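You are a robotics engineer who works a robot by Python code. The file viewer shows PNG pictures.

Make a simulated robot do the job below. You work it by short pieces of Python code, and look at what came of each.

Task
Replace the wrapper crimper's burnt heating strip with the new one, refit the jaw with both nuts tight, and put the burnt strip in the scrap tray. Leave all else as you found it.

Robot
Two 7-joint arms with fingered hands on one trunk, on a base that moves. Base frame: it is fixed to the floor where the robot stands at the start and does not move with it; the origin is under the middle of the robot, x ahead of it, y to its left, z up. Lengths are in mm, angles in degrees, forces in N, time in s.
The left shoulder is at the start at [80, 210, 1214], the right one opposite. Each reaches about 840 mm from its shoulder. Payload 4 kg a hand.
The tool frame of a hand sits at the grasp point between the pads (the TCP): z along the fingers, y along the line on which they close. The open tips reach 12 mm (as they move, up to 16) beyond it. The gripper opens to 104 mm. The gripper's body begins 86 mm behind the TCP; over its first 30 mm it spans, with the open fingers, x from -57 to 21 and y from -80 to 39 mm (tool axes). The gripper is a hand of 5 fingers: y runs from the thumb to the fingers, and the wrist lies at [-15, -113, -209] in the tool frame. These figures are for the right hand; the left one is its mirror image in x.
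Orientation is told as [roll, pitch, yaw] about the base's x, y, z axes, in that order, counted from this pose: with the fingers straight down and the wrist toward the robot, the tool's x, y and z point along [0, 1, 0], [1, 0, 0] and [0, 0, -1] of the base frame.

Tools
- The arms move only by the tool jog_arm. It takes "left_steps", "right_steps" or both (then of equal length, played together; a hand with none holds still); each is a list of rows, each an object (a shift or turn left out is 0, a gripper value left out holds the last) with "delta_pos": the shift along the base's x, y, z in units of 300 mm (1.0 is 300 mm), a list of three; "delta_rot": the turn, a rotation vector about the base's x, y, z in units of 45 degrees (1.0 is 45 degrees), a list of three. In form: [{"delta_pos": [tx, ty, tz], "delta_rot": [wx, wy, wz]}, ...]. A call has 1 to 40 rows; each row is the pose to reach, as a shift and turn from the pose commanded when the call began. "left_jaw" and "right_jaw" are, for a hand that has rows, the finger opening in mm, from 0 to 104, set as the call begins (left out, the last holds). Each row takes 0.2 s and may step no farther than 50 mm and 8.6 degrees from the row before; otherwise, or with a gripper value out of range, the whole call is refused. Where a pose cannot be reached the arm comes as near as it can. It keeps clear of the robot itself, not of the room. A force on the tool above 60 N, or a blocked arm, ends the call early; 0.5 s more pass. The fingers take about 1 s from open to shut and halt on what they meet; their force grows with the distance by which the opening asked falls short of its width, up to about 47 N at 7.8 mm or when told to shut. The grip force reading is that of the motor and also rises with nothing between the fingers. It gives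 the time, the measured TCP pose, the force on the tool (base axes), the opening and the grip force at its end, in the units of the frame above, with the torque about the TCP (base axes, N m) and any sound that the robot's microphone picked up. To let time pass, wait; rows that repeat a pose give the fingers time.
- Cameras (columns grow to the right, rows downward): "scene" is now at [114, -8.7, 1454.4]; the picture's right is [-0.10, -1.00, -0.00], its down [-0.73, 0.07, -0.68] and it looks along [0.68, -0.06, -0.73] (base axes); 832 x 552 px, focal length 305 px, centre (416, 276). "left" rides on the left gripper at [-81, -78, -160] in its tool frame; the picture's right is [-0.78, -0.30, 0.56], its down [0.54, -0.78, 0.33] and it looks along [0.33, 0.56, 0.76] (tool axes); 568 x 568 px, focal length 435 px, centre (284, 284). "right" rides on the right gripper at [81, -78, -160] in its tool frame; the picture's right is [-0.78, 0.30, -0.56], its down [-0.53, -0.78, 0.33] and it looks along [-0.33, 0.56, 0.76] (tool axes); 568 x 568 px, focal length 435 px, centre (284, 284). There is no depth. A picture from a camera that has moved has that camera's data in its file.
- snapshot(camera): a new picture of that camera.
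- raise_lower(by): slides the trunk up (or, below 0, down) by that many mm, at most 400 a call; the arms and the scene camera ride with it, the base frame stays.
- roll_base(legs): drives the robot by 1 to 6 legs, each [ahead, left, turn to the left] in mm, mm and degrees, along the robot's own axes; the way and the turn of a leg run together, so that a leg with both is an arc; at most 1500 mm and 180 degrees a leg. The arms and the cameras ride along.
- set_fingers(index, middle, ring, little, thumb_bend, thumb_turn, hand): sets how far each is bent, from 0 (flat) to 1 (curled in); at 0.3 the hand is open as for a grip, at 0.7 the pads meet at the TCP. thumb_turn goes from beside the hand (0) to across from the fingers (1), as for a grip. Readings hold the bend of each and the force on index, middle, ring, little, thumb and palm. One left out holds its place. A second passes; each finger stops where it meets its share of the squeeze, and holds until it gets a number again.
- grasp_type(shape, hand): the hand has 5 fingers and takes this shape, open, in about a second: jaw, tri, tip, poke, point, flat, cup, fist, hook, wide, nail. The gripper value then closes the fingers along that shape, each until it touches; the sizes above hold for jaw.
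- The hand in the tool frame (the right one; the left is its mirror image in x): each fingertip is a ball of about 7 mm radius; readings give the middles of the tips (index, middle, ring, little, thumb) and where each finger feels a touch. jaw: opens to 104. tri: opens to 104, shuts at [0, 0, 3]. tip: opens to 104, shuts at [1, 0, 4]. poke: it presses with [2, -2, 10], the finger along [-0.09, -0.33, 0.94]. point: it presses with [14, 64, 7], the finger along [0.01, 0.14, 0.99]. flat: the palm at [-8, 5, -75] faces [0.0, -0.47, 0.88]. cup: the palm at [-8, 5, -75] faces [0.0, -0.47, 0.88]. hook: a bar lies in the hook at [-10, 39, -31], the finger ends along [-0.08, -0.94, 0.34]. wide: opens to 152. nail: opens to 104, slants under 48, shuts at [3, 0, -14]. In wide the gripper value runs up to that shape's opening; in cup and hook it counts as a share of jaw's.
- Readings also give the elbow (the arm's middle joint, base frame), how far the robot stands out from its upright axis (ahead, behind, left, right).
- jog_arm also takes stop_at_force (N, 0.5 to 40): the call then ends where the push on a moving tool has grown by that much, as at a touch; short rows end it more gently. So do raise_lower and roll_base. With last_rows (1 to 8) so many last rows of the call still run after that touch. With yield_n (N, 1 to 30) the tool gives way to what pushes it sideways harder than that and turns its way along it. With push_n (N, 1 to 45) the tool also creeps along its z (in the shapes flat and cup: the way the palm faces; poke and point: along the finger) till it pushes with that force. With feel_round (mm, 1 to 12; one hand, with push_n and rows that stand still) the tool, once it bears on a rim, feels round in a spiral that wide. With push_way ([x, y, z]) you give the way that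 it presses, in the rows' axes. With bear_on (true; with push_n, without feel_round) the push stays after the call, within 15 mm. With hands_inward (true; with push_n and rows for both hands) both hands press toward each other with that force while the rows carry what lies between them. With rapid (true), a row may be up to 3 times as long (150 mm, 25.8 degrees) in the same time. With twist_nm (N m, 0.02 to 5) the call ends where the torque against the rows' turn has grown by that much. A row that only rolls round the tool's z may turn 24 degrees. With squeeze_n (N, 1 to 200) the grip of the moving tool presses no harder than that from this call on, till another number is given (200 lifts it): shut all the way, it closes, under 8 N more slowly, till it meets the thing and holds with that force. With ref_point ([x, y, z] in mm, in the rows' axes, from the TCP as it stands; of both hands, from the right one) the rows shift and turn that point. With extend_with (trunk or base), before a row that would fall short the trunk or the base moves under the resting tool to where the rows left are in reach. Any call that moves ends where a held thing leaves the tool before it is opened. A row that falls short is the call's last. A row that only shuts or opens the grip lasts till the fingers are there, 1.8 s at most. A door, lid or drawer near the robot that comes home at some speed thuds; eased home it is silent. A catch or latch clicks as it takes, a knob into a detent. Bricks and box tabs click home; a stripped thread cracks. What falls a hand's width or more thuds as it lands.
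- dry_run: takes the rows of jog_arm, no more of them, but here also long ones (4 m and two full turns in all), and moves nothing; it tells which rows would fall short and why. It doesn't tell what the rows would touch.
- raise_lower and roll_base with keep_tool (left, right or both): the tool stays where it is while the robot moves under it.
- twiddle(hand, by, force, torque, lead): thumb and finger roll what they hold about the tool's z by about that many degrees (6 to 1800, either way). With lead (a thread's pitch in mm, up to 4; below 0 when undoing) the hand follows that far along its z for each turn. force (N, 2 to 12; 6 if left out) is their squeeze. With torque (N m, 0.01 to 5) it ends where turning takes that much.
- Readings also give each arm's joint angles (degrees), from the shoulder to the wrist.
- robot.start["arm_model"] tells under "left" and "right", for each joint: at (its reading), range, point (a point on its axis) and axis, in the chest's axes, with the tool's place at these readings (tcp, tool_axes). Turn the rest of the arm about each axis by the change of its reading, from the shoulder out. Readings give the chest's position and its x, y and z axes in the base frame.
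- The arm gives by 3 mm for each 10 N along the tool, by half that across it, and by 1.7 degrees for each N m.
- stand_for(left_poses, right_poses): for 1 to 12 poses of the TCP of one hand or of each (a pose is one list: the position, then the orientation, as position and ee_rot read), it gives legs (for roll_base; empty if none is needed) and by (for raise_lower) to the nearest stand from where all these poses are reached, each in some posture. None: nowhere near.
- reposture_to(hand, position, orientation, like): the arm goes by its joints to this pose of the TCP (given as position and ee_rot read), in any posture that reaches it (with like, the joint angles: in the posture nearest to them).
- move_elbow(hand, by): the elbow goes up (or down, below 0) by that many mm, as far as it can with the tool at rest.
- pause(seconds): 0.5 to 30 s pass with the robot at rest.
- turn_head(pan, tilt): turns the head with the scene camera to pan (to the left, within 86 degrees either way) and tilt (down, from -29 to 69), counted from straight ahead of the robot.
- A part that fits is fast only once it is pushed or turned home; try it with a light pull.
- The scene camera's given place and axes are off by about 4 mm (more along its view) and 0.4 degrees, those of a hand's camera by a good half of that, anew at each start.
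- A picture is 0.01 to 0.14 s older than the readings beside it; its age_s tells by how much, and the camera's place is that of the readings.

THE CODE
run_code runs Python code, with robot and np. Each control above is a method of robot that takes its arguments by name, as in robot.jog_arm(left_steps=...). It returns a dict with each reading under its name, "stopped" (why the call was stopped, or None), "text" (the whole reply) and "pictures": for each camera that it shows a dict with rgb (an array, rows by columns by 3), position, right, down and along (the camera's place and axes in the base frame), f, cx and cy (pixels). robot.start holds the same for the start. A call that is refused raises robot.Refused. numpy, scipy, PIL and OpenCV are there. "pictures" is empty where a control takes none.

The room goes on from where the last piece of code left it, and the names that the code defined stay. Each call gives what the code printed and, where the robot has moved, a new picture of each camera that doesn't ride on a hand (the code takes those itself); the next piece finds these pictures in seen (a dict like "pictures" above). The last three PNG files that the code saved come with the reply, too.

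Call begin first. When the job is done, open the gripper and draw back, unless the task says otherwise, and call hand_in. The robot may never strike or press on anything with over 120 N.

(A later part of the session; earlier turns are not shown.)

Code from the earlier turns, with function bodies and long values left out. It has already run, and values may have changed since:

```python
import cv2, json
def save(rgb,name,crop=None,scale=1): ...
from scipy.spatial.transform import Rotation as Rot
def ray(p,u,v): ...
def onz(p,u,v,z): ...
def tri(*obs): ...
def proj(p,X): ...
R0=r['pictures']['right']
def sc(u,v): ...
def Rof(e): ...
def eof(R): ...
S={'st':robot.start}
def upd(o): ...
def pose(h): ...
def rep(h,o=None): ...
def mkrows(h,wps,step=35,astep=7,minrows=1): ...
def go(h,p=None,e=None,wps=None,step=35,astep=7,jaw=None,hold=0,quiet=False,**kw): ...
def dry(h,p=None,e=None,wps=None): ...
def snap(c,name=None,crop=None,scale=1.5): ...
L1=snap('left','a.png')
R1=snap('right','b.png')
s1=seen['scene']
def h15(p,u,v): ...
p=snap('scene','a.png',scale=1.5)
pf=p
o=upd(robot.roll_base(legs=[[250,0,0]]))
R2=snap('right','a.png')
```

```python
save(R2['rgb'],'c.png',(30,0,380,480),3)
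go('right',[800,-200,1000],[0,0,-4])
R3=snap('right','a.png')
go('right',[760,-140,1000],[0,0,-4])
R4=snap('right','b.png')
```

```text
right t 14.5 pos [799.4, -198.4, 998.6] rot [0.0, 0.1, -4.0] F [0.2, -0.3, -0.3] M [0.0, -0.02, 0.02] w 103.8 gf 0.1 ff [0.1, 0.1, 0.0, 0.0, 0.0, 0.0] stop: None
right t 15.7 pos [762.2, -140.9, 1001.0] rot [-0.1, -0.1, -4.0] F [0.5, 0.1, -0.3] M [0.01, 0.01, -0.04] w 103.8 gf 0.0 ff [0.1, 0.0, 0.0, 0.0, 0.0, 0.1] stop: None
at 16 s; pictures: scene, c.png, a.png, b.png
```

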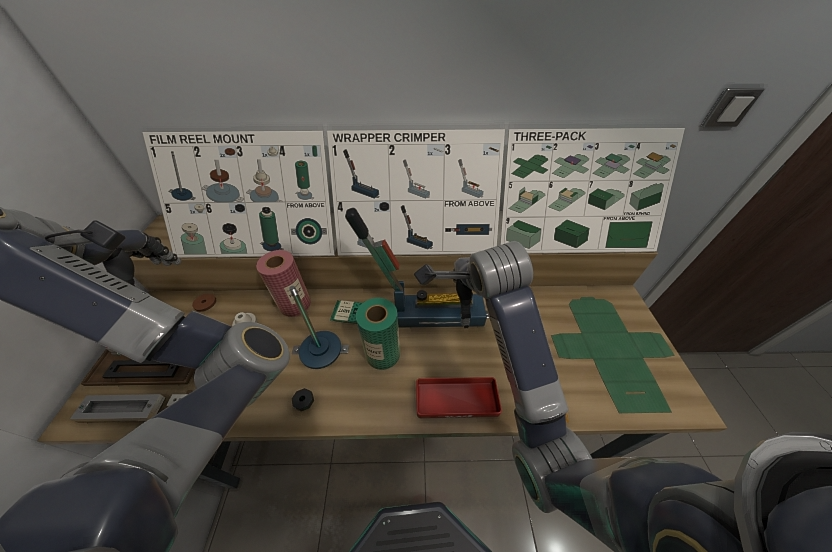

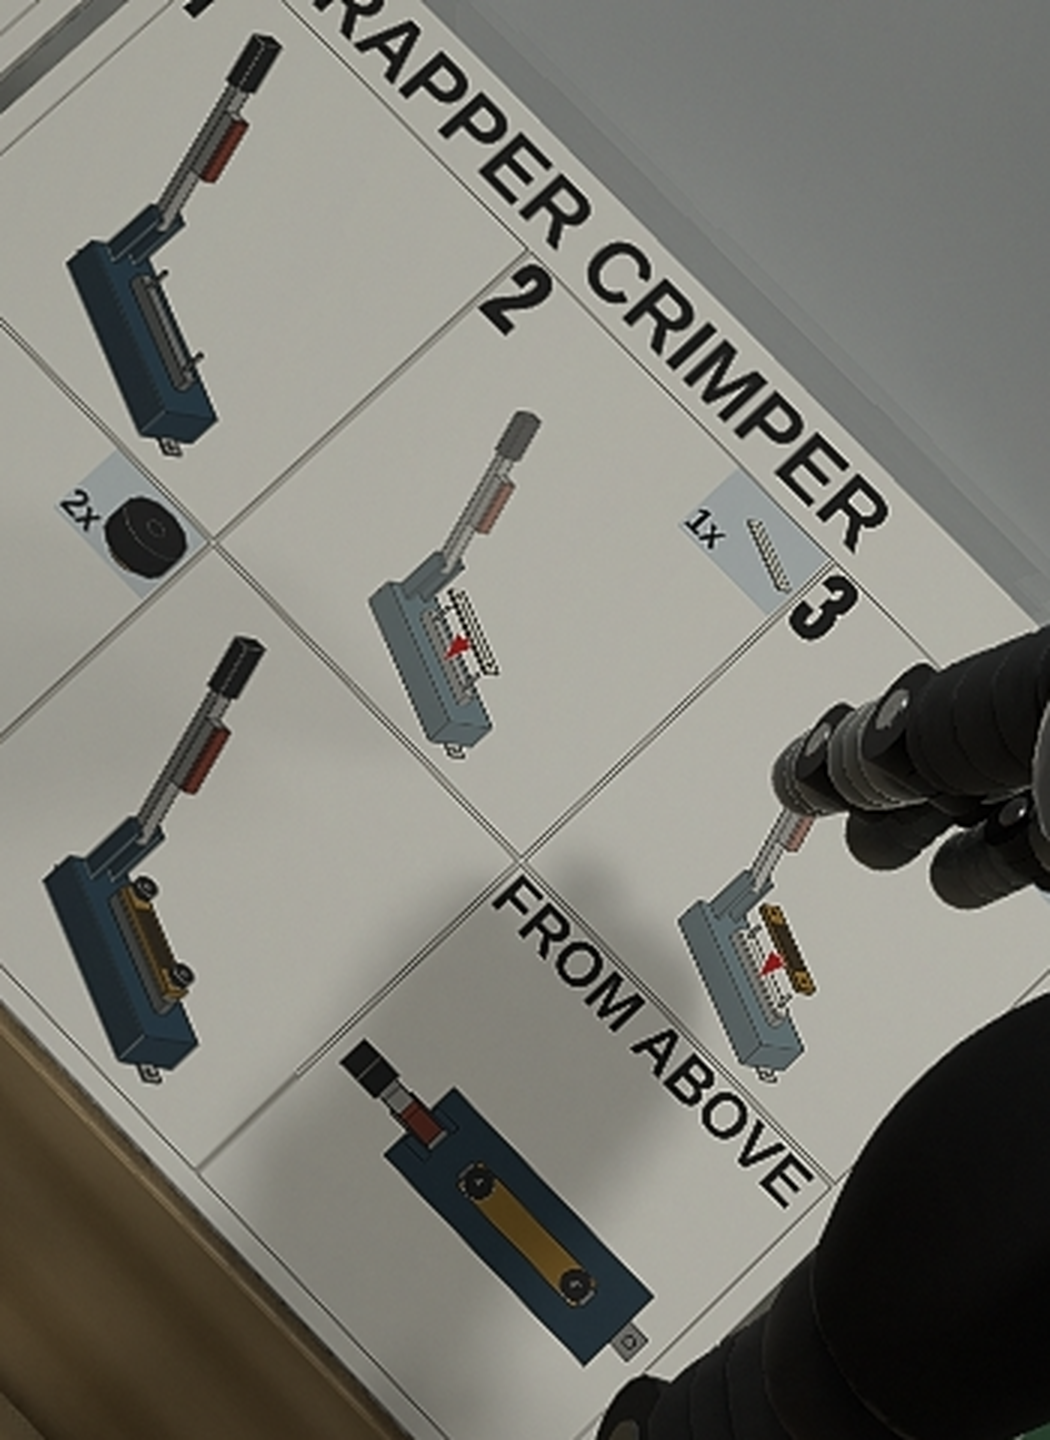

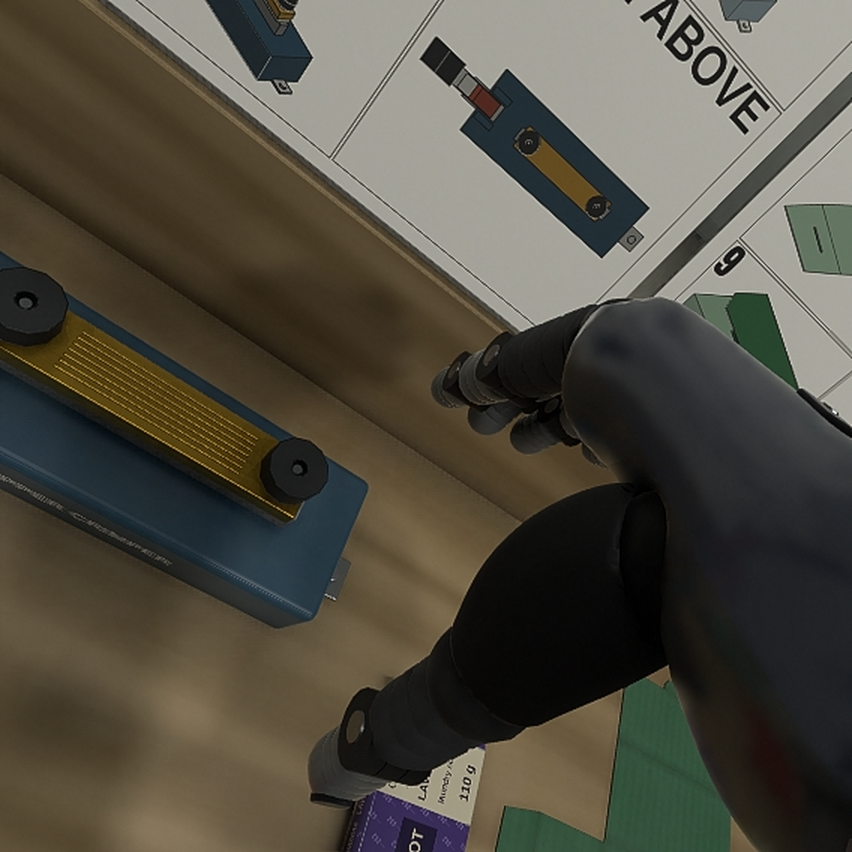

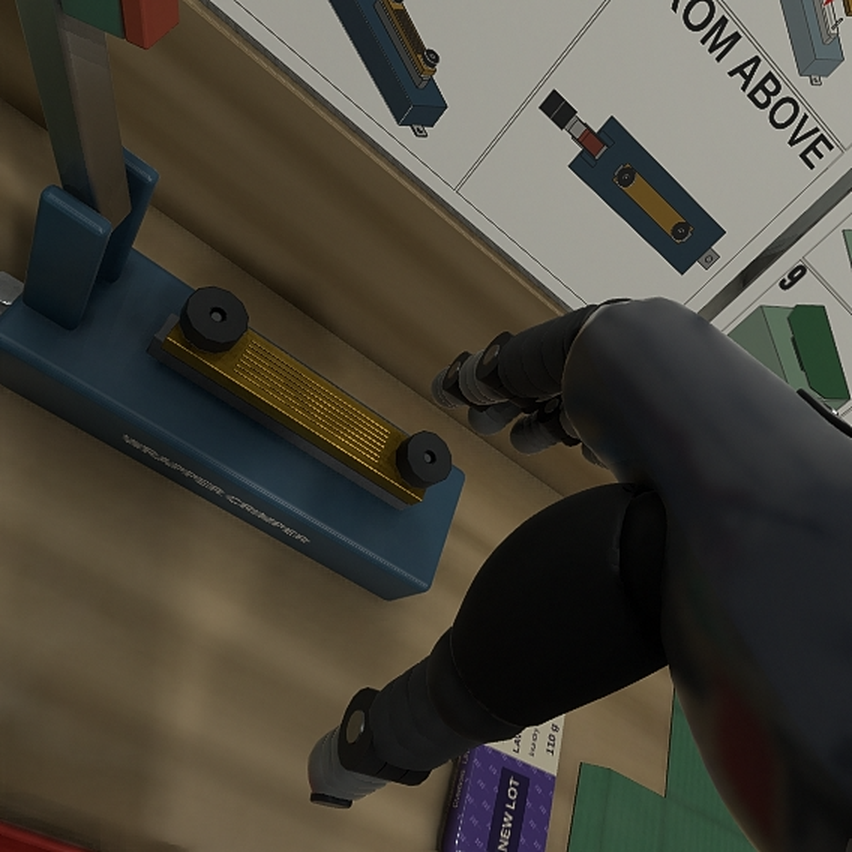

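```python
print(S['st']['right_elbow'])
go('right',[770,-190,940],[0,-32,0])
print(S['st']['right_elbow'])
R5=snap('right','a.png',scale=2)
save(R3['rgb'],'b.png',(0,160,260,420),4)
save(R4['rgb'],'c.png',(70,160,330,420),4)
```

```text
[446.5, -213.0, 998.8]
right t 17.3 pos [767.9, -188.6, 941.1] rot [-0.1, -31.8, 0.0] F [0.4, 0.1, -0.1] M [0.0, -0.03, -0.01] w 103.8 gf 0.0 ff [0.1, 0.0, 0.1, 0.0, 0.0, 0.0] stop: None
[264.9, -206.4, 978.4]
at 17 s; pictures: scene, a.png, b.png, c.png
```

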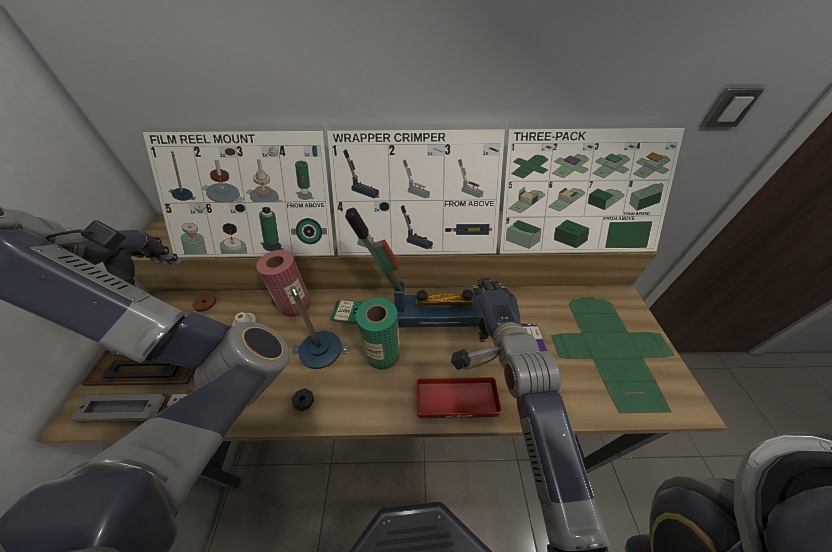

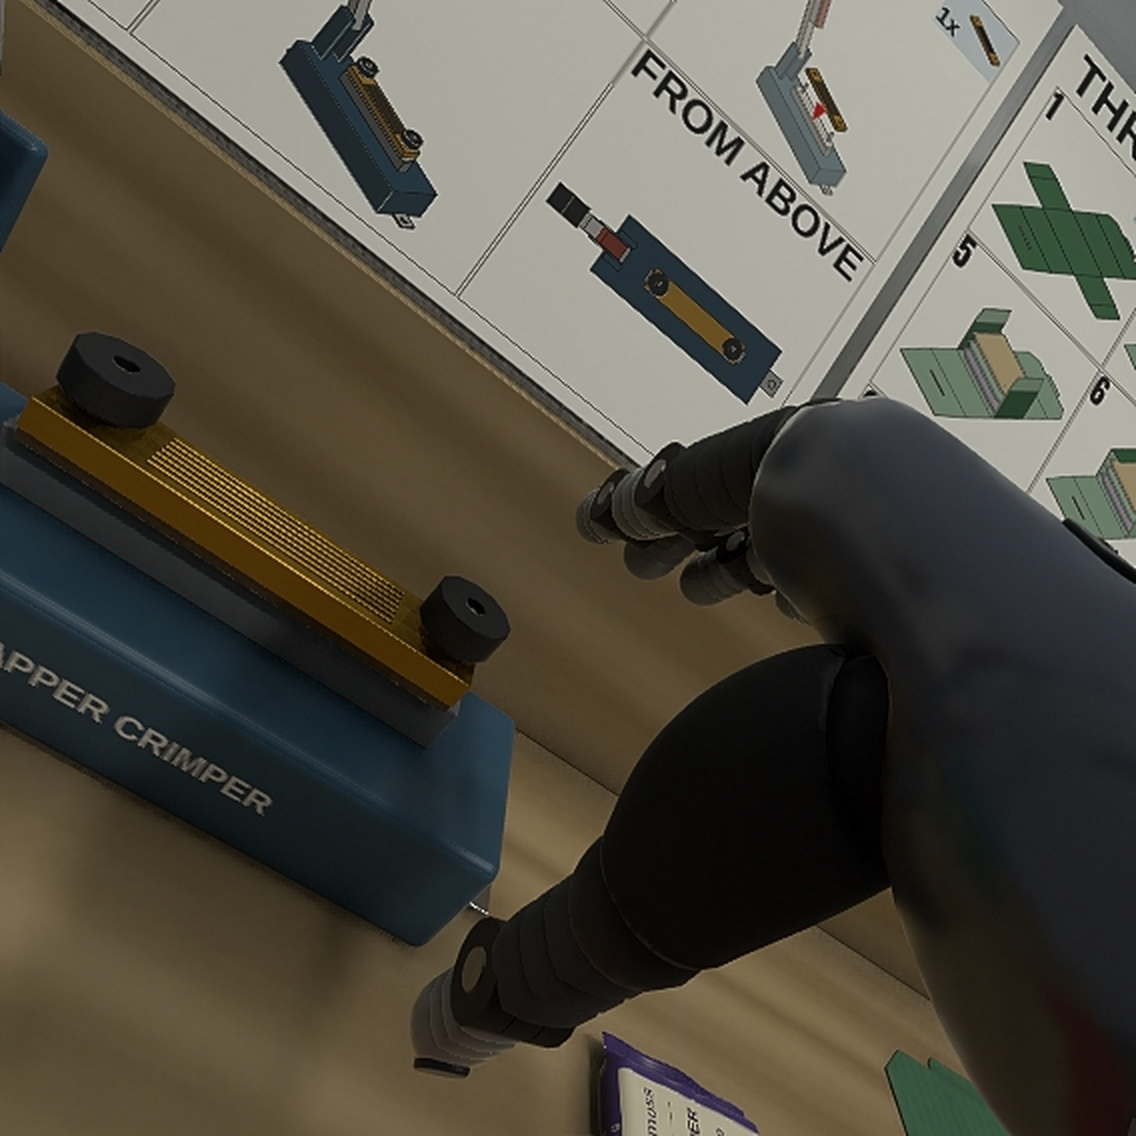

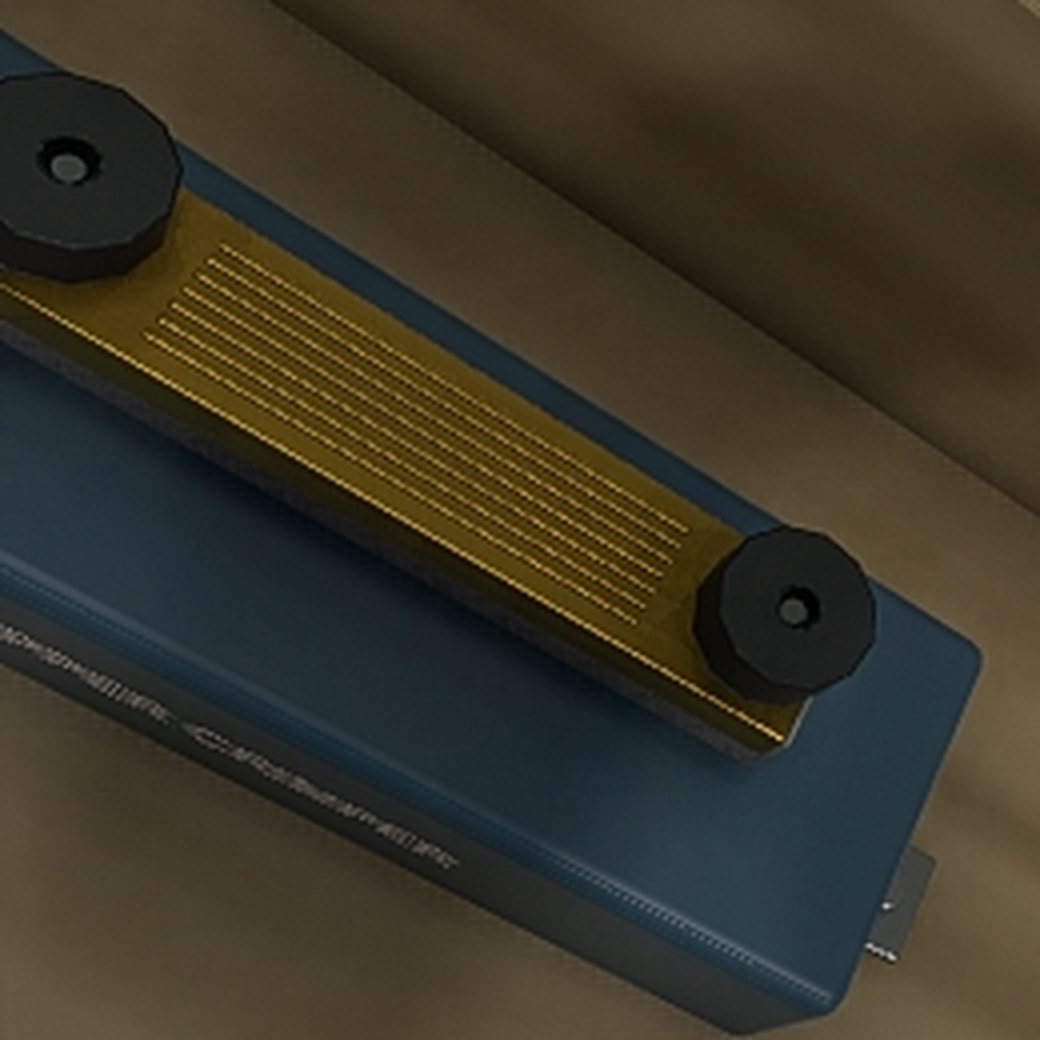

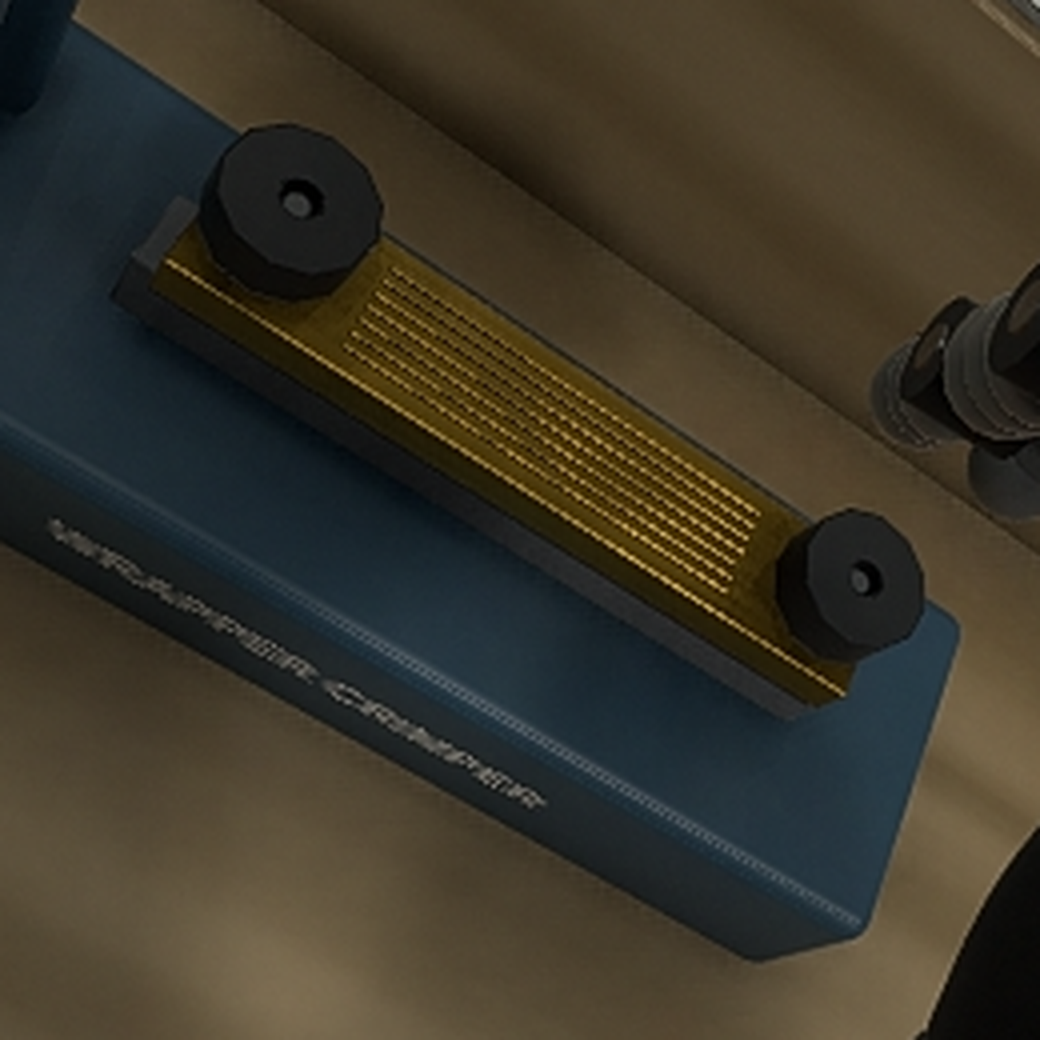

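```python
def c3(u,v): return (R3,u/4,160+v/4)
def c4(u,v): return (R4,70+u/4,160+v/4)
def c5(u,v): return (R5,u/2,v/2)
np.set_printoptions(precision=2)
print('nutL',tri(c3(70,161),c4(301,200),c5(127,364)))
print('nutR',tri(c3(799,607),c4(867,578),c5(476,605)))
print('jaw FR top',tri(c3(784,741),c4(846,698),c5(467,686)))
print('jaw FL top',tri(c4(165,259),c5(31,397)))
print('bed FR bot',tri(c3(757,764),c4(789,721),c5(424,746)))
print('base FR top',tri(c3(834,1005),c4(863,928),c5(492,874)))
print('base BR top',tri(c3(980,650),c4(958,625),c5(513,718)))
print('base FR bot',tri(c3(738,1035),c4(757,962),c5(417,946)))
def gam(rgb,g=0.6): return (255*(np.asarray(rgb)/255.)**g).astype(np.uint8)
save(gam(R5['rgb']),'a.png',(0,150,130,280),8)
save(gam(R5['rgb']),'b.png',(150,270,280,400),8)
```

```text
nutL (array([854.95, -63.96, 914.92]), array([0.35, 0.16, 0.43]))
nutR (array([ 846.41, -180.23,  915.42]), array([0.29, 0.06, 0.27]))
jaw FR top (array([ 832.08, -191.02,  898.35]), array([0.27, 0.63, 0.87]))
jaw FL top (array([842.67, -50.91, 898.13]), array([0.41, 0.41]))
bed FR bot (array([ 838.8 , -197.11,  865.99]), array([0.81, 0.45, 1.2 ]))
base FR top (array([ 806.82, -228.63,  861.53]), array([0.42, 0.55, 0.5 ]))
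base BR top (array([ 880.17, -231.71,  865.58]), array([0.38, 0.37, 0.22]))
base FR bot (array([ 804.1 , -226.88,  823.77]), array([0.27, 0.5 , 0.24]))
at 17 s; pictures: a.png, b.png
```

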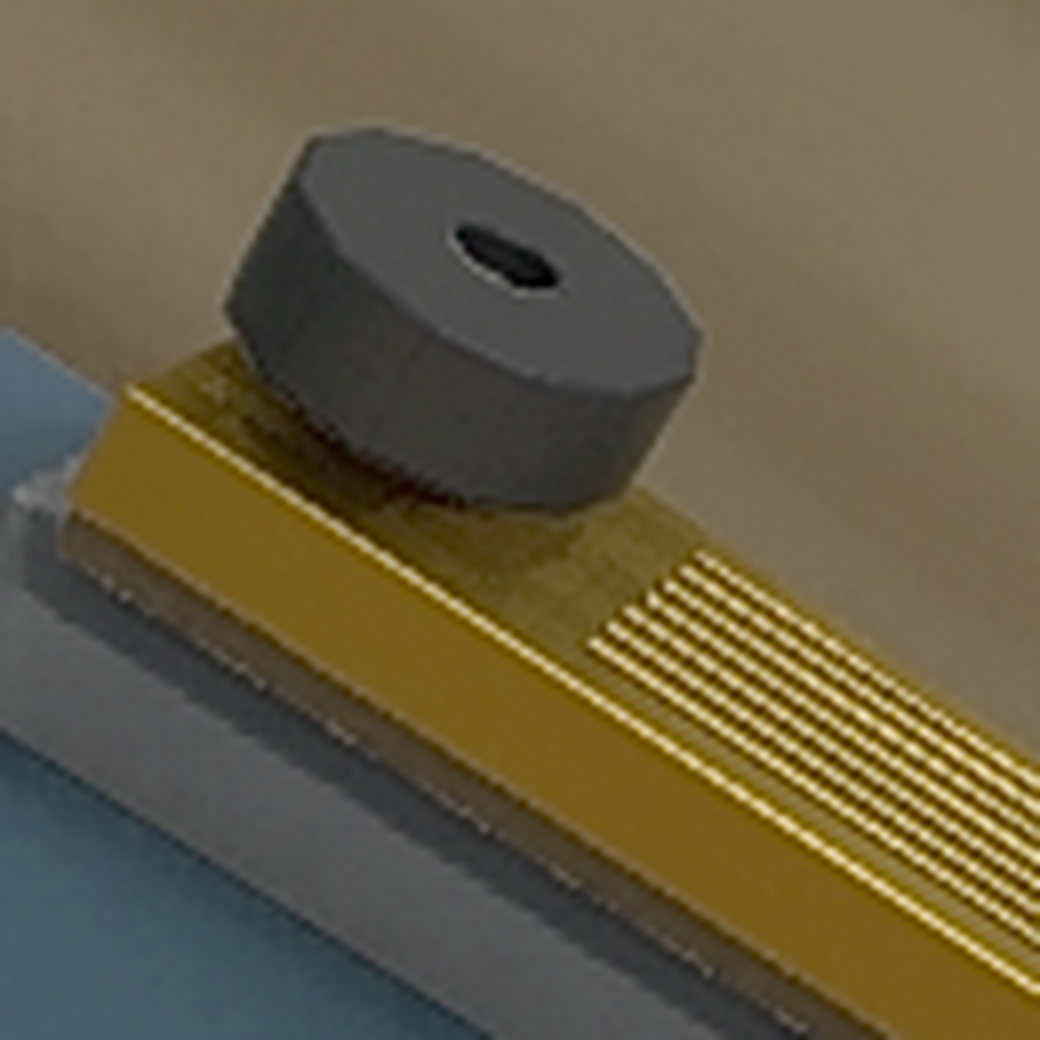

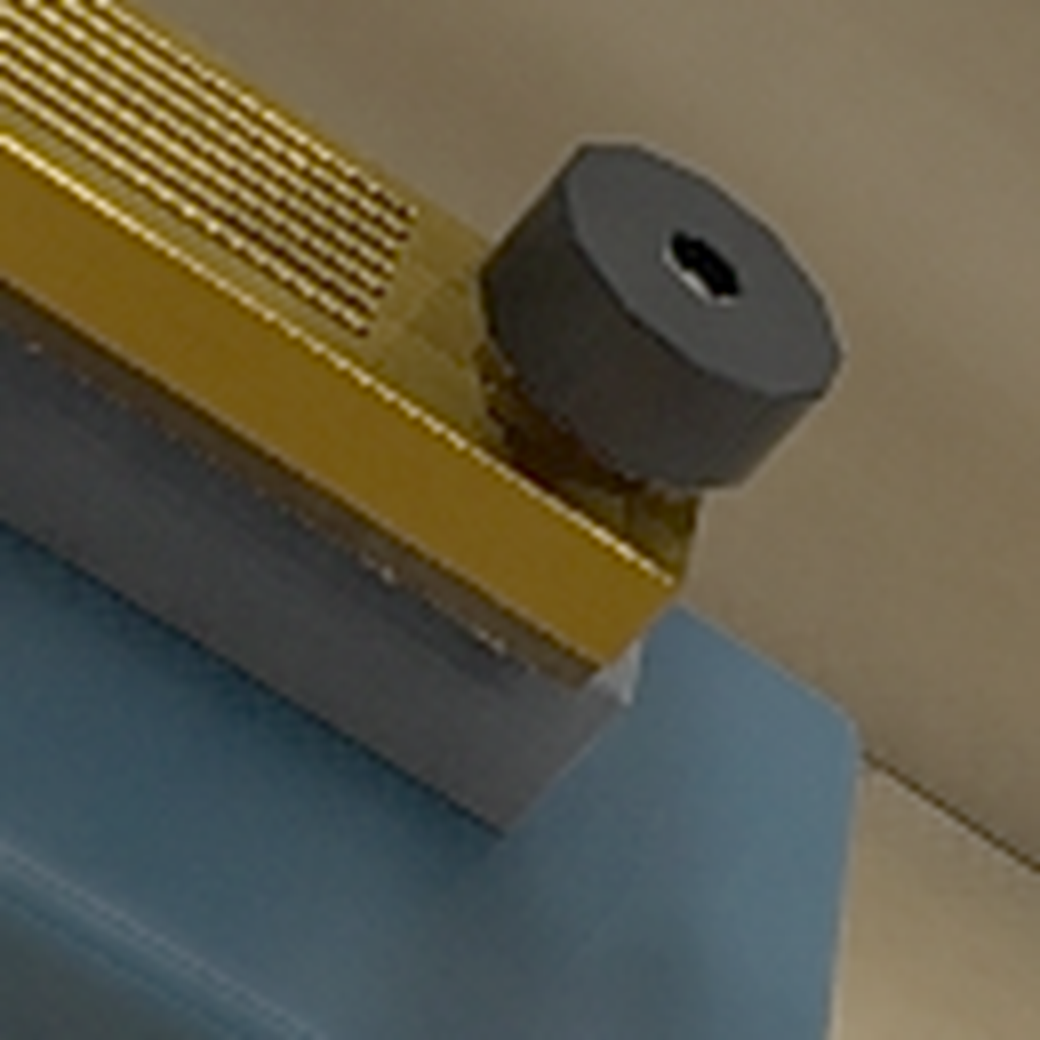

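```python
V=[]
def view(h,p,e):
    go(h,p,e,quiet=True); o=upd(robot.pause(seconds=0.5)); rep(h)
    pic=snap(h); pic['tcp']=pose(h); return pic
V.append(view('right',[790,-200,985],[0,-15,25]))
V.append(view('right',[830,-200,985],[0,0,40]))
V.append(view('right',[830,-190,985],[0,0,0]))
V.append(view('right',[810,-200,985],[0,0,-30]))
V.append(view('right',[810,-200,985],[-20,-5,-10]))
V.append(view('right',[810,-170,985],[18,-5,5]))
V.append(view('right',[810,-210,1030],[0,-10,-4]))
im=np.vstack([np.hstack([v['rgb'] for v in V[:3]]),np.hstack([v['rgb'] for v in V[3:6]])])
save(im,'a.png')
```

```text
right t 19.8 pos [788.3, -201.2, 985.6] rot [0.1, -15.4, 25.0] F [0.6, -0.6, -0.2] M [-0.04, 0.04, 0.01] w 103.8 gf 0.0 ff [0.0, 0.1, 0.1, 0.0, 0.0, 0.0] stop: None
right t 21.7 pos [830.5, -199.3, 983.9] rot [0.0, 0.4, 39.6] F [0.9, -0.8, 0.1] M [0.03, -0.03, 0.01] w 103.8 gf 0.1 ff [0.0, 0.1, 0.1, 0.0, 0.0, 0.1] stop: None
right t 23.7 pos [829.8, -188.9, 985.7] rot [0.1, -0.2, 0.3] F [0.3, 0.2, -0.2] M [0.04, -0.02, -0.01] w 103.8 gf 0.1 ff [0.0, 0.1, 0.0, 0.0, 0.0, 0.0] stop: None
right t 25.7 pos [810.1, -200.5, 985.3] rot [-0.1, -0.1, -30.2] F [-0.8, 0.1, -0.5] M [-0.02, 0.0, 0.02] w 103.8 gf 0.1 ff [0.0, 0.0, 0.0, 0.1, 0.1, 0.0] stop: None
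right t 27.6 pos [809.6, -201.1, 984.5] rot [-20.4, -4.7, -10.0] F [0.8, 0.1, 0.1] M [0.02, 0.03, -0.01] w 103.8 gf 0.0 ff [0.1, 0.0, 0.0, 0.0, 0.0, 0.0] stop: None
right t 29.8 pos [811.4, -168.2, 984.9] rot [18.4, -5.3, 4.9] F [0.2, 0.0, -0.2] M [-0.02, 0.0, 0.0] w 103.8 gf 0.1 ff [0.0, 0.1, 0.0, 0.1, 0.0, 0.0] stop: None
right t 31.6 pos [810.2, -210.8, 1029.6] rot [0.2, -9.7, -4.0] F [0.1, 0.4, 0.9] M [-0.01, -0.01, 0.01] w 103.8 gf 0.1 ff [0.0, 0.1, 0.0, 0.1, 0.0, 0.0] stop: None
at 32 s; pictures: scene, a.png
```

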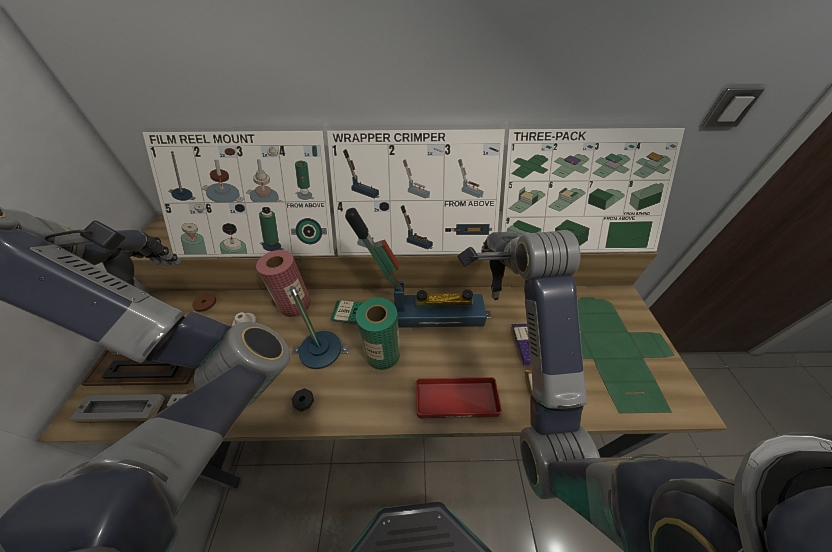

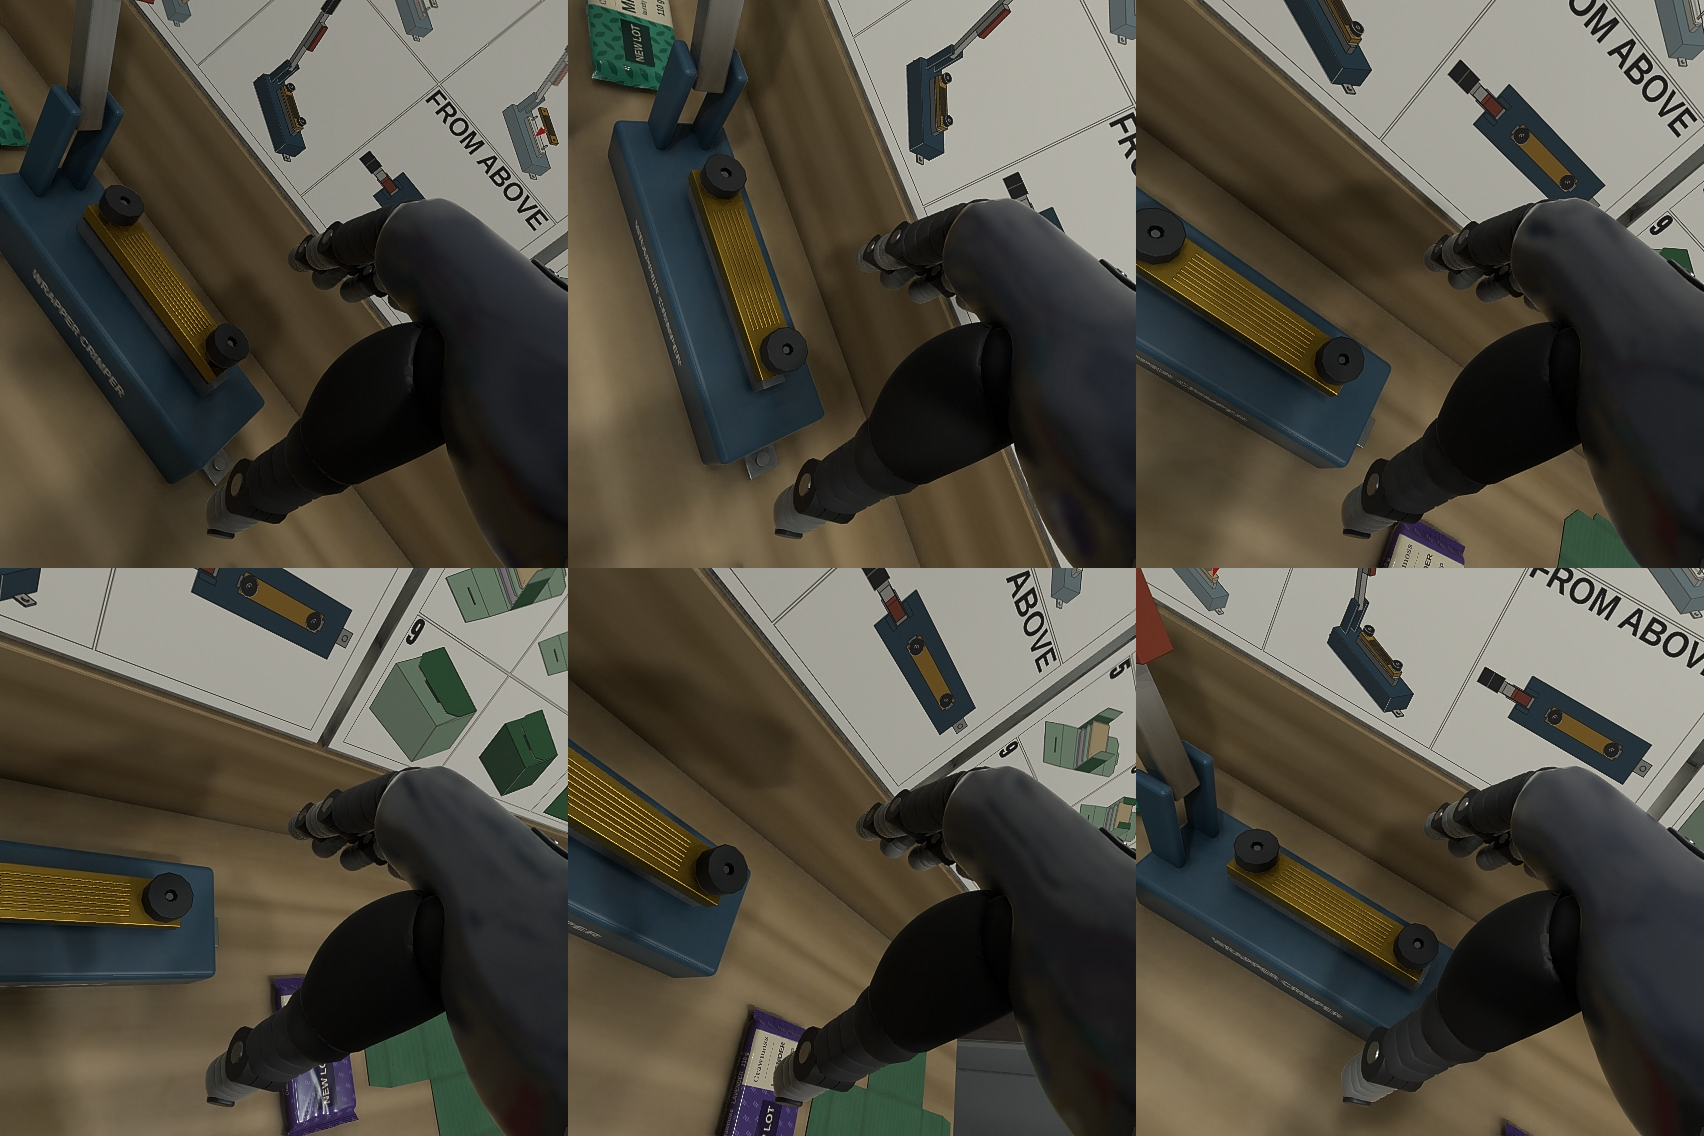

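```python
from scipy.optimize import least_squares
import itertools
def camR(p): 
    M=np.array([p['right'],p['down'],p['along']],float).T
    U,_,Vt=np.linalg.svd(M); return U@Vt
def corr(p,x):
    Rc=camR(p); R2_=Rc@Rot.from_rotvec(np.radians(x[3:6])).as_matrix()
    q=dict(p); q['position']=np.array(p['position'])+Rc@x[:3]; q['right'],q['down'],q['along']=R2_.T
    return q
def handmask(side):
    m=np.full((568,568),255,np.uint8)
    poly=np.array([[280,240],[340,205],[400,190],[460,190],[568,250],[568,568],[450,568],[430,460],[330,505],[240,550],[195,540],[195,480],[290,410],[320,345],[370,320],[300,295]])
    if side=='left': poly=np.c_[568-poly[:,0],poly[:,1]]
    cv2.fillPoly(m,[poly.astype(np.int32)],0); return m
def matches(pics,side,thr=2.5):
    sift=cv2.SIFT_create(contrastThreshold=0.02); F=[]
    for p in pics:
        g=cv2.cvtColor(gam(p['rgb'],0.7),cv2.COLOR_RGB2GRAY)
        g=cv2.resize(g,None,fx=2,fy=2,interpolation=cv2.INTER_CUBIC)
        k,d=sift.detectAndCompute(g,cv2.resize(handmask(side),None,fx=2,fy=2))
        F.append((np.array([(np.array(q.pt)-0.25+0.5)/2 for q in k]),d))
    M=[];bf=cv2.BFMatcher()
    for i,j in itertools.combinations(range(len(pics)),2):
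        for a,b in bf.knnMatch(F[i][1],F[j][1],k=2):
            if a.distance<0.7*b.distance:
                ui,uj=F[i][0][a.queryIdx],F[j][0][a.trainIdx]
                X,r=tri((pics[i],*ui),(pics[j],*uj))
                if r.max()<thr and 500<X[0]<1200 and 780<X[2]<1250: M.append((i,j,*ui,*uj))
    return np.array(M)
def calib(pics,M,sp=0.25,sr=0.06):
    n=len(pics);I=M[:,0].astype(int);J=M[:,1].astype(int)
    def res(x,full=True):
        P=[corr(corr(p,x[:6]),x[6+6*k:12+6*k]) for k,p in enumerate(pics)]
        O=np.array([p['position'] for p in P]);Rm=np.array([camR(p) for p in P]);f=pics[0]['f']
        def d(K,uv):
            v=np.c_[(uv-284)/f,np.ones(len(uv))];v=np.einsum('nij,nj->ni',Rm[K],v);return v/np.linalg.norm(v,axis=1)[:,None]
        a=d(I,M[:,2:4]);b=d(J,M[:,4:6]);t=O[J]-O[I];t/=np.linalg.norm(t,axis=1)[:,None]
        e=np.einsum('ni,ni->n',np.cross(a,b),t)/np.sqrt(np.sum(np.cross(t,a)**2,1)+np.sum(np.cross(t,b)**2,1))*f/0.25
        e=np.sign(e)*np.sqrt(2*np.log1p(e**2/2))
        if not full: return e
        return np.r_[e*0.6,x[:3]/2.5,x[3:6]/0.25,(x[6:].reshape(n,6)/np.array([sp]*3+[sr]*3)).ravel()]
    s=least_squares(res,np.zeros(6+6*n))
    cov=np.linalg.inv(s.jac.T@s.jac)
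    print('x',s.x[:6],'sd',np.sqrt(np.diag(cov))[:6],'med',np.median(abs(res(s.x,False))),np.median(abs(res(0*s.x,False))))
    print(s.x[6:].reshape(n,6))
    return s.x
picsR=V+[R2,R3,R4,R5]
M=matches(picsR,'right');print(len(M))
xr=calib(picsR,M)
```

```text
5106
x [-0.05  0.37  2.49 -0.02  0.08  0.12] sd [0.39 0.35 0.47 0.07 0.06 0.06] med 0.46154368381767674 1.7627158497420954
[[ 0.1   0.21 -0.15 -0.06  0.05  0.02]
 [ 0.01  0.1  -0.32 -0.05 -0.04 -0.  ]
 [-1.1   0.44  0.13  0.09 -0.02  0.01]
 [ 0.43 -0.04 -0.08  0.    0.06  0.03]
 [-0.16 -0.01 -0.18 -0.07 -0.02  0.  ]
 [ 0.09 -0.54  0.76  0.05 -0.06  0.02]
 [-0.2   0.41 -0.41  0.07  0.03 -0.01]
 [ 0.06 -0.24  0.11  0.09  0.03 -0.02]
 [ 0.26 -0.23 -0.08 -0.01 -0.06 -0.11]
 [ 0.44 -0.2  -0.   -0.04 -0.02  0.01]
 [ 0.07  0.1   0.26 -0.07  0.05  0.06]]
at 32 s; pictures: none, as the robot has not moved
```

```python
CAL={'right':xr[:6].copy(),'left':np.zeros(6)}
def snap(c,name=None,crop=None,scale=1.5,g=None):
    p=robot.snapshot(camera=c)['pictures'][c]
    if c in CAL:
        raw=p; p=corr(p,CAL[c]); p['raw']=raw; p['tcp']=pose(c)
    if name: save(p['rgb'] if g is None else gam(p['rgb'],g),name,crop,scale)
    return p
PR=[corr(corr(p,xr[:6]),xr[6+6*k:12+6*k]) for k,p in enumerate(picsR)]
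def projN(p,X):
    d=X-np.array(p['position']);z=d@np.array(p['along'])
    return np.stack([p['cx']+p['f']*(d@np.array(p['right']))/z,p['cy']+p['f']*(d@np.array(p['down']))/z],-1)
def warp(p,c,hx,hy,s=8,grid=5,g=0.65,ax=None,marks=[]):
    # picture up = +x, left = +y (or given axes)
    c=np.array(c,float);up,lf=(np.array([1.,0,0]),np.array([0,1.,0])) if ax is None else ax
    H,W=int(2*hx*s),int(2*hy*s)
    a=hx-(np.arange(H)+.5)/s;b=hy-(np.arange(W)+.5)/s
    X=c+a[:,None,None]*up+b[None,:,None]*lf
    uv=projN(p,X)-0.5
    im=cv2.remap(gam(p['rgb'],g),uv[...,0].astype(np.float32),uv[...,1].astype(np.float32),cv2.INTER_CUBIC)
    if grid:
        ov=im.copy()
        for k in range(-int(hx//grid),int(hx//grid)+1):
            r=int(round((hx-k*grid)*s));cv2.line(ov,(0,r),(W,r),(255,0,0) if k==0 else (0,255,255),1)
        for k in range(-int(hy//grid),int(hy//grid)+1):
            r=int(round((hy-k*grid)*s));cv2.line(ov,(r,0),(r,H),(255,0,0) if k==0 else (0,255,255),1)
        im=cv2.addWeighted(im,0.7,ov,0.3,0)
    for m in marks:
        d=np.array(m)-c;cv2.drawMarker(im,(int(round((hy-d@lf)*s)),int(round((hx-d@up)*s))),(255,0,255),cv2.MARKER_CROSS,14,1)
    return im
def cc3(u,v): return (PR[8],u/4,160+v/4)
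def cc4(u,v): return (PR[9],70+u/4,160+v/4)
def cc5(u,v): return (PR[10],u/2,v/2)
nL,r_=tri(cc3(70,161),cc4(301,200),cc5(127,364));print(nL,r_)
nR,r_=tri(cc3(799,607),cc4(867,578),cc5(476,605));print(nR,r_)
print('jaw FR top',tri(cc3(784,741),cc4(846,698),cc5(467,686)))
print('base FR bot',tri(cc3(738,1035),cc4(757,962),cc5(417,946)))
idx=[0,1,2,3,4,5,8,10]
save(np.vstack([np.hstack([warp(PR[i],nR,18,18,9) for i in idx[:4]]),np.hstack([warp(PR[i],nR,18,18,9) for i in idx[4:]])]),'a.png')
idx=[0,1,2,5,6,8,9,10]
save(np.vstack([np.hstack([warp(PR[i],nL,18,18,9) for i in idx[:4]]),np.hstack([warp(PR[i],nL,18,18,9) for i in idx[4:]])]),'b.png')
```

```text
[855.17 -65.81 915.07] [0.17 0.18 0.08]
[ 846.69 -181.25  915.18] [0.08 0.05 0.06]
jaw FR top (array([ 832.43, -191.93,  898.22]), array([0.24, 0.65, 0.7 ]))
base FR bot (array([ 804.57, -227.41,  824.2 ]), array([0.2, 0.4, 0.2]))
at 32 s; pictures: a.png, b.png
```

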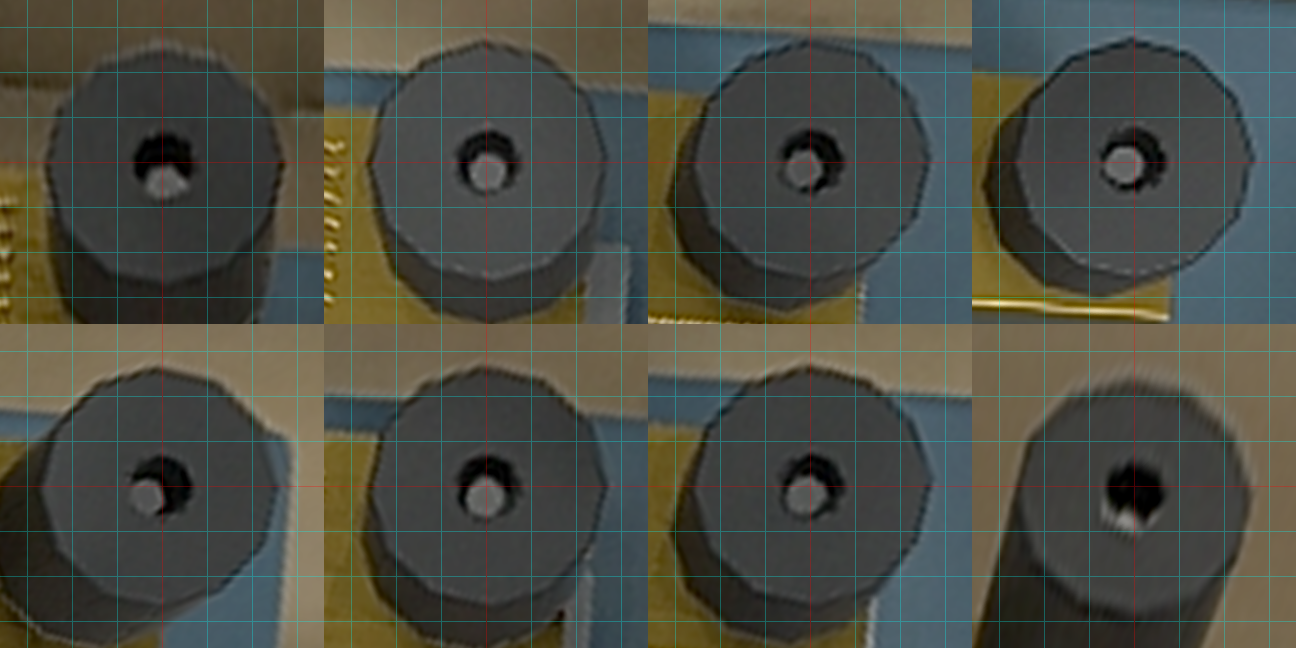

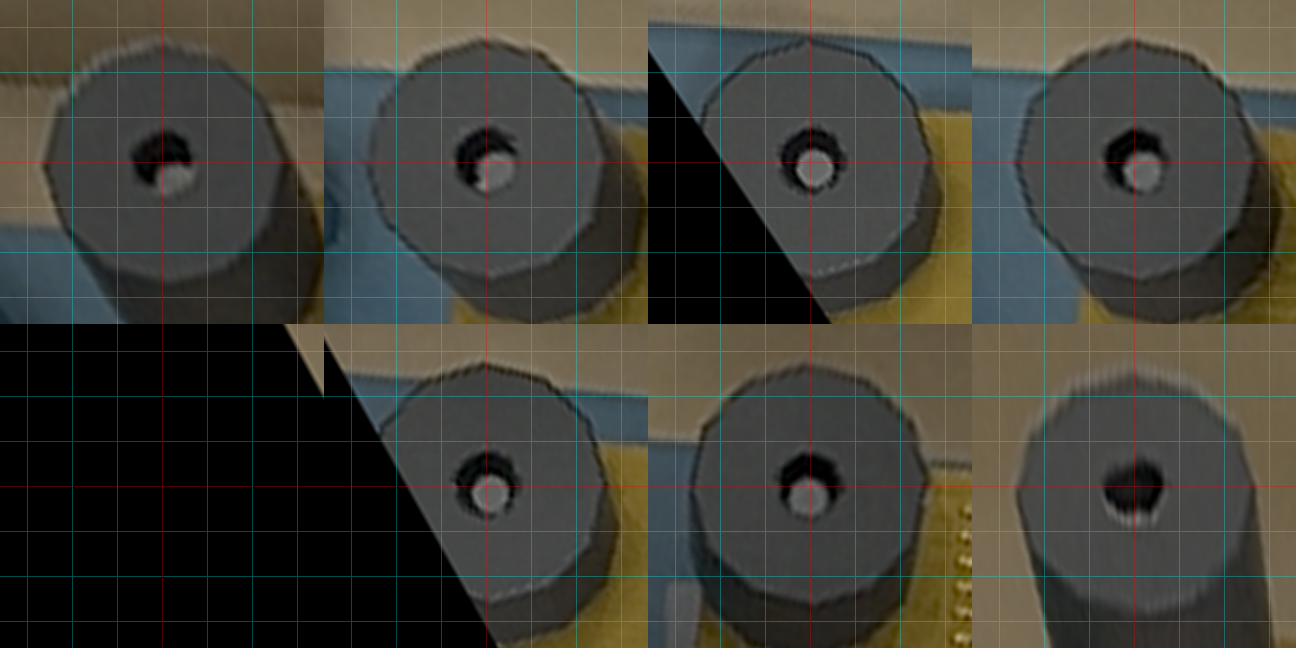

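```python
YAW=-4.2
ex=np.array([np.cos(np.radians(YAW)),np.sin(np.radians(YAW)),0]);ey=np.array([-ex[1],ex[0],0]);ez=np.array([0,0,1.])
C=(nL+nR)/2
def P(a,b,z): 
    q=C+a*ex+b*ey; q[2]=z; return q
save(np.vstack([warp(PR[10],P(-13,0,890),30,80,8,ax=(ez,ey),g=0.5),warp(PR[8],P(0,0,898),25,80,8,ax=(ex,ey))]),'a.png')
o=upd(robot.grasp_type(shape='tip',hand='right'));print(o['text'])
for w in [60,36,26]:
    o=go('right',jaw=w,hold=4,quiet=True);print(w,o['right_gripper_width'],o['right_fingertips'],o['right_bend'])
snap('right','b.png');
```

```text
clock: 32.5
left_position: [751.1, 403.1, 1119.2]
left_ee_rot: [0.0, 0.0, -0.1]
left_force: [0.0, 0.3, 0.3]
left_moment: [0.03, -0.02, 0.01]
left_gripper_width: 103.5
left_grip_force: 0.0
left_shape: jaw
left_bend: [0.3, 0.3, 0.3, 0.3, 0.3, 0.97]
left_finger forces: [0.0, 0.0, 0.0, 0.0, 0.0, 0.1]
left_fingertips: [[-6.5, 58.2, 3.3], [12.1, 59.2, 4.2], [29.1, 59.9, -0.9], [43.4, 57.6, -19.1], [0.6, -58.6, 1.6]]
left_joint angles: [4.3, 60.7, 42.1, 96.2, -15.2, -115.2, -49.2]
left_elbow: [586.7, 216.5, 1113.8]
right_position: [810.1, -210.8, 1029.6]
right_ee_rot: [0.2, -9.7, -4.0]
right_force: [-0.3, -0.1, 0.4]
right_moment: [0.01, 0.04, -0.01]
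right_gripper_width: 98.6
right_grip_force: 0.0
right_shape: tip
right_bend: [0.31, 0.92, 0.92, 0.93, 0.33, 0.97]
right_finger forces: [0.0, 0.0, 0.1, 0.1, 0.0, 0.0]
right_fingertips: [[-0.4, 57.8, 2.1], [-9.1, -2.8, -46.3], [-25.5, -7.1, -50.3], [-37.1, -9.2, -56.1], [0.2, -58.2, 2.4]]
right_joint angles: [5.9, 27.9, -6.1, 105.5, -0.5, -86.5, 4.5]
right_elbow: [455.8, -224.9, 999.1]
trunk travel left (down, up): [-647.0, 193.0]
robot x, y, heading: [252.5, 1.6, 0.0]
stands out: [625.0, 270.0, 469.0, 280.0]
chest position: [255.6, 0.3, 1271.6]
chest axes: [[1.0, -0.0016, -0.0027], [0.0016, 1.0, -0.0004], [0.0027, 0.0003, 1.0]]
head pan, tilt: [-5.0, 46.9]
60 58.9 [[0.2, 37.1, 4.1], [-9.7, -3.9, -46.8], [-25.3, -7.6, -54.5], [-36.9, -7.8, -62.3], [-0.7, -37.7, 2.7]] [0.47, 0.93, 0.95, 0.96, 0.47, 1.0]
36 36.7 [[1.2, 24.6, 3.7], [-9.7, -3.9, -46.8], [-25.3, -7.6, -54.5], [-36.9, -7.8, -62.3], [-0.2, -26.4, 3.1]] [0.56, 0.93, 0.95, 0.96, 0.56, 1.0]
26 27.1 [[-0.5, 20.6, 3.7], [-9.7, -3.9, -46.8], [-25.3, -7.6, -54.5], [-37.3, -7.5, -61.2], [0.3, -21.2, 2.5]] [0.59, 0.93, 0.95, 0.96, 0.59, 1.0]
at 37 s; pictures: scene, a.png, b.png
```

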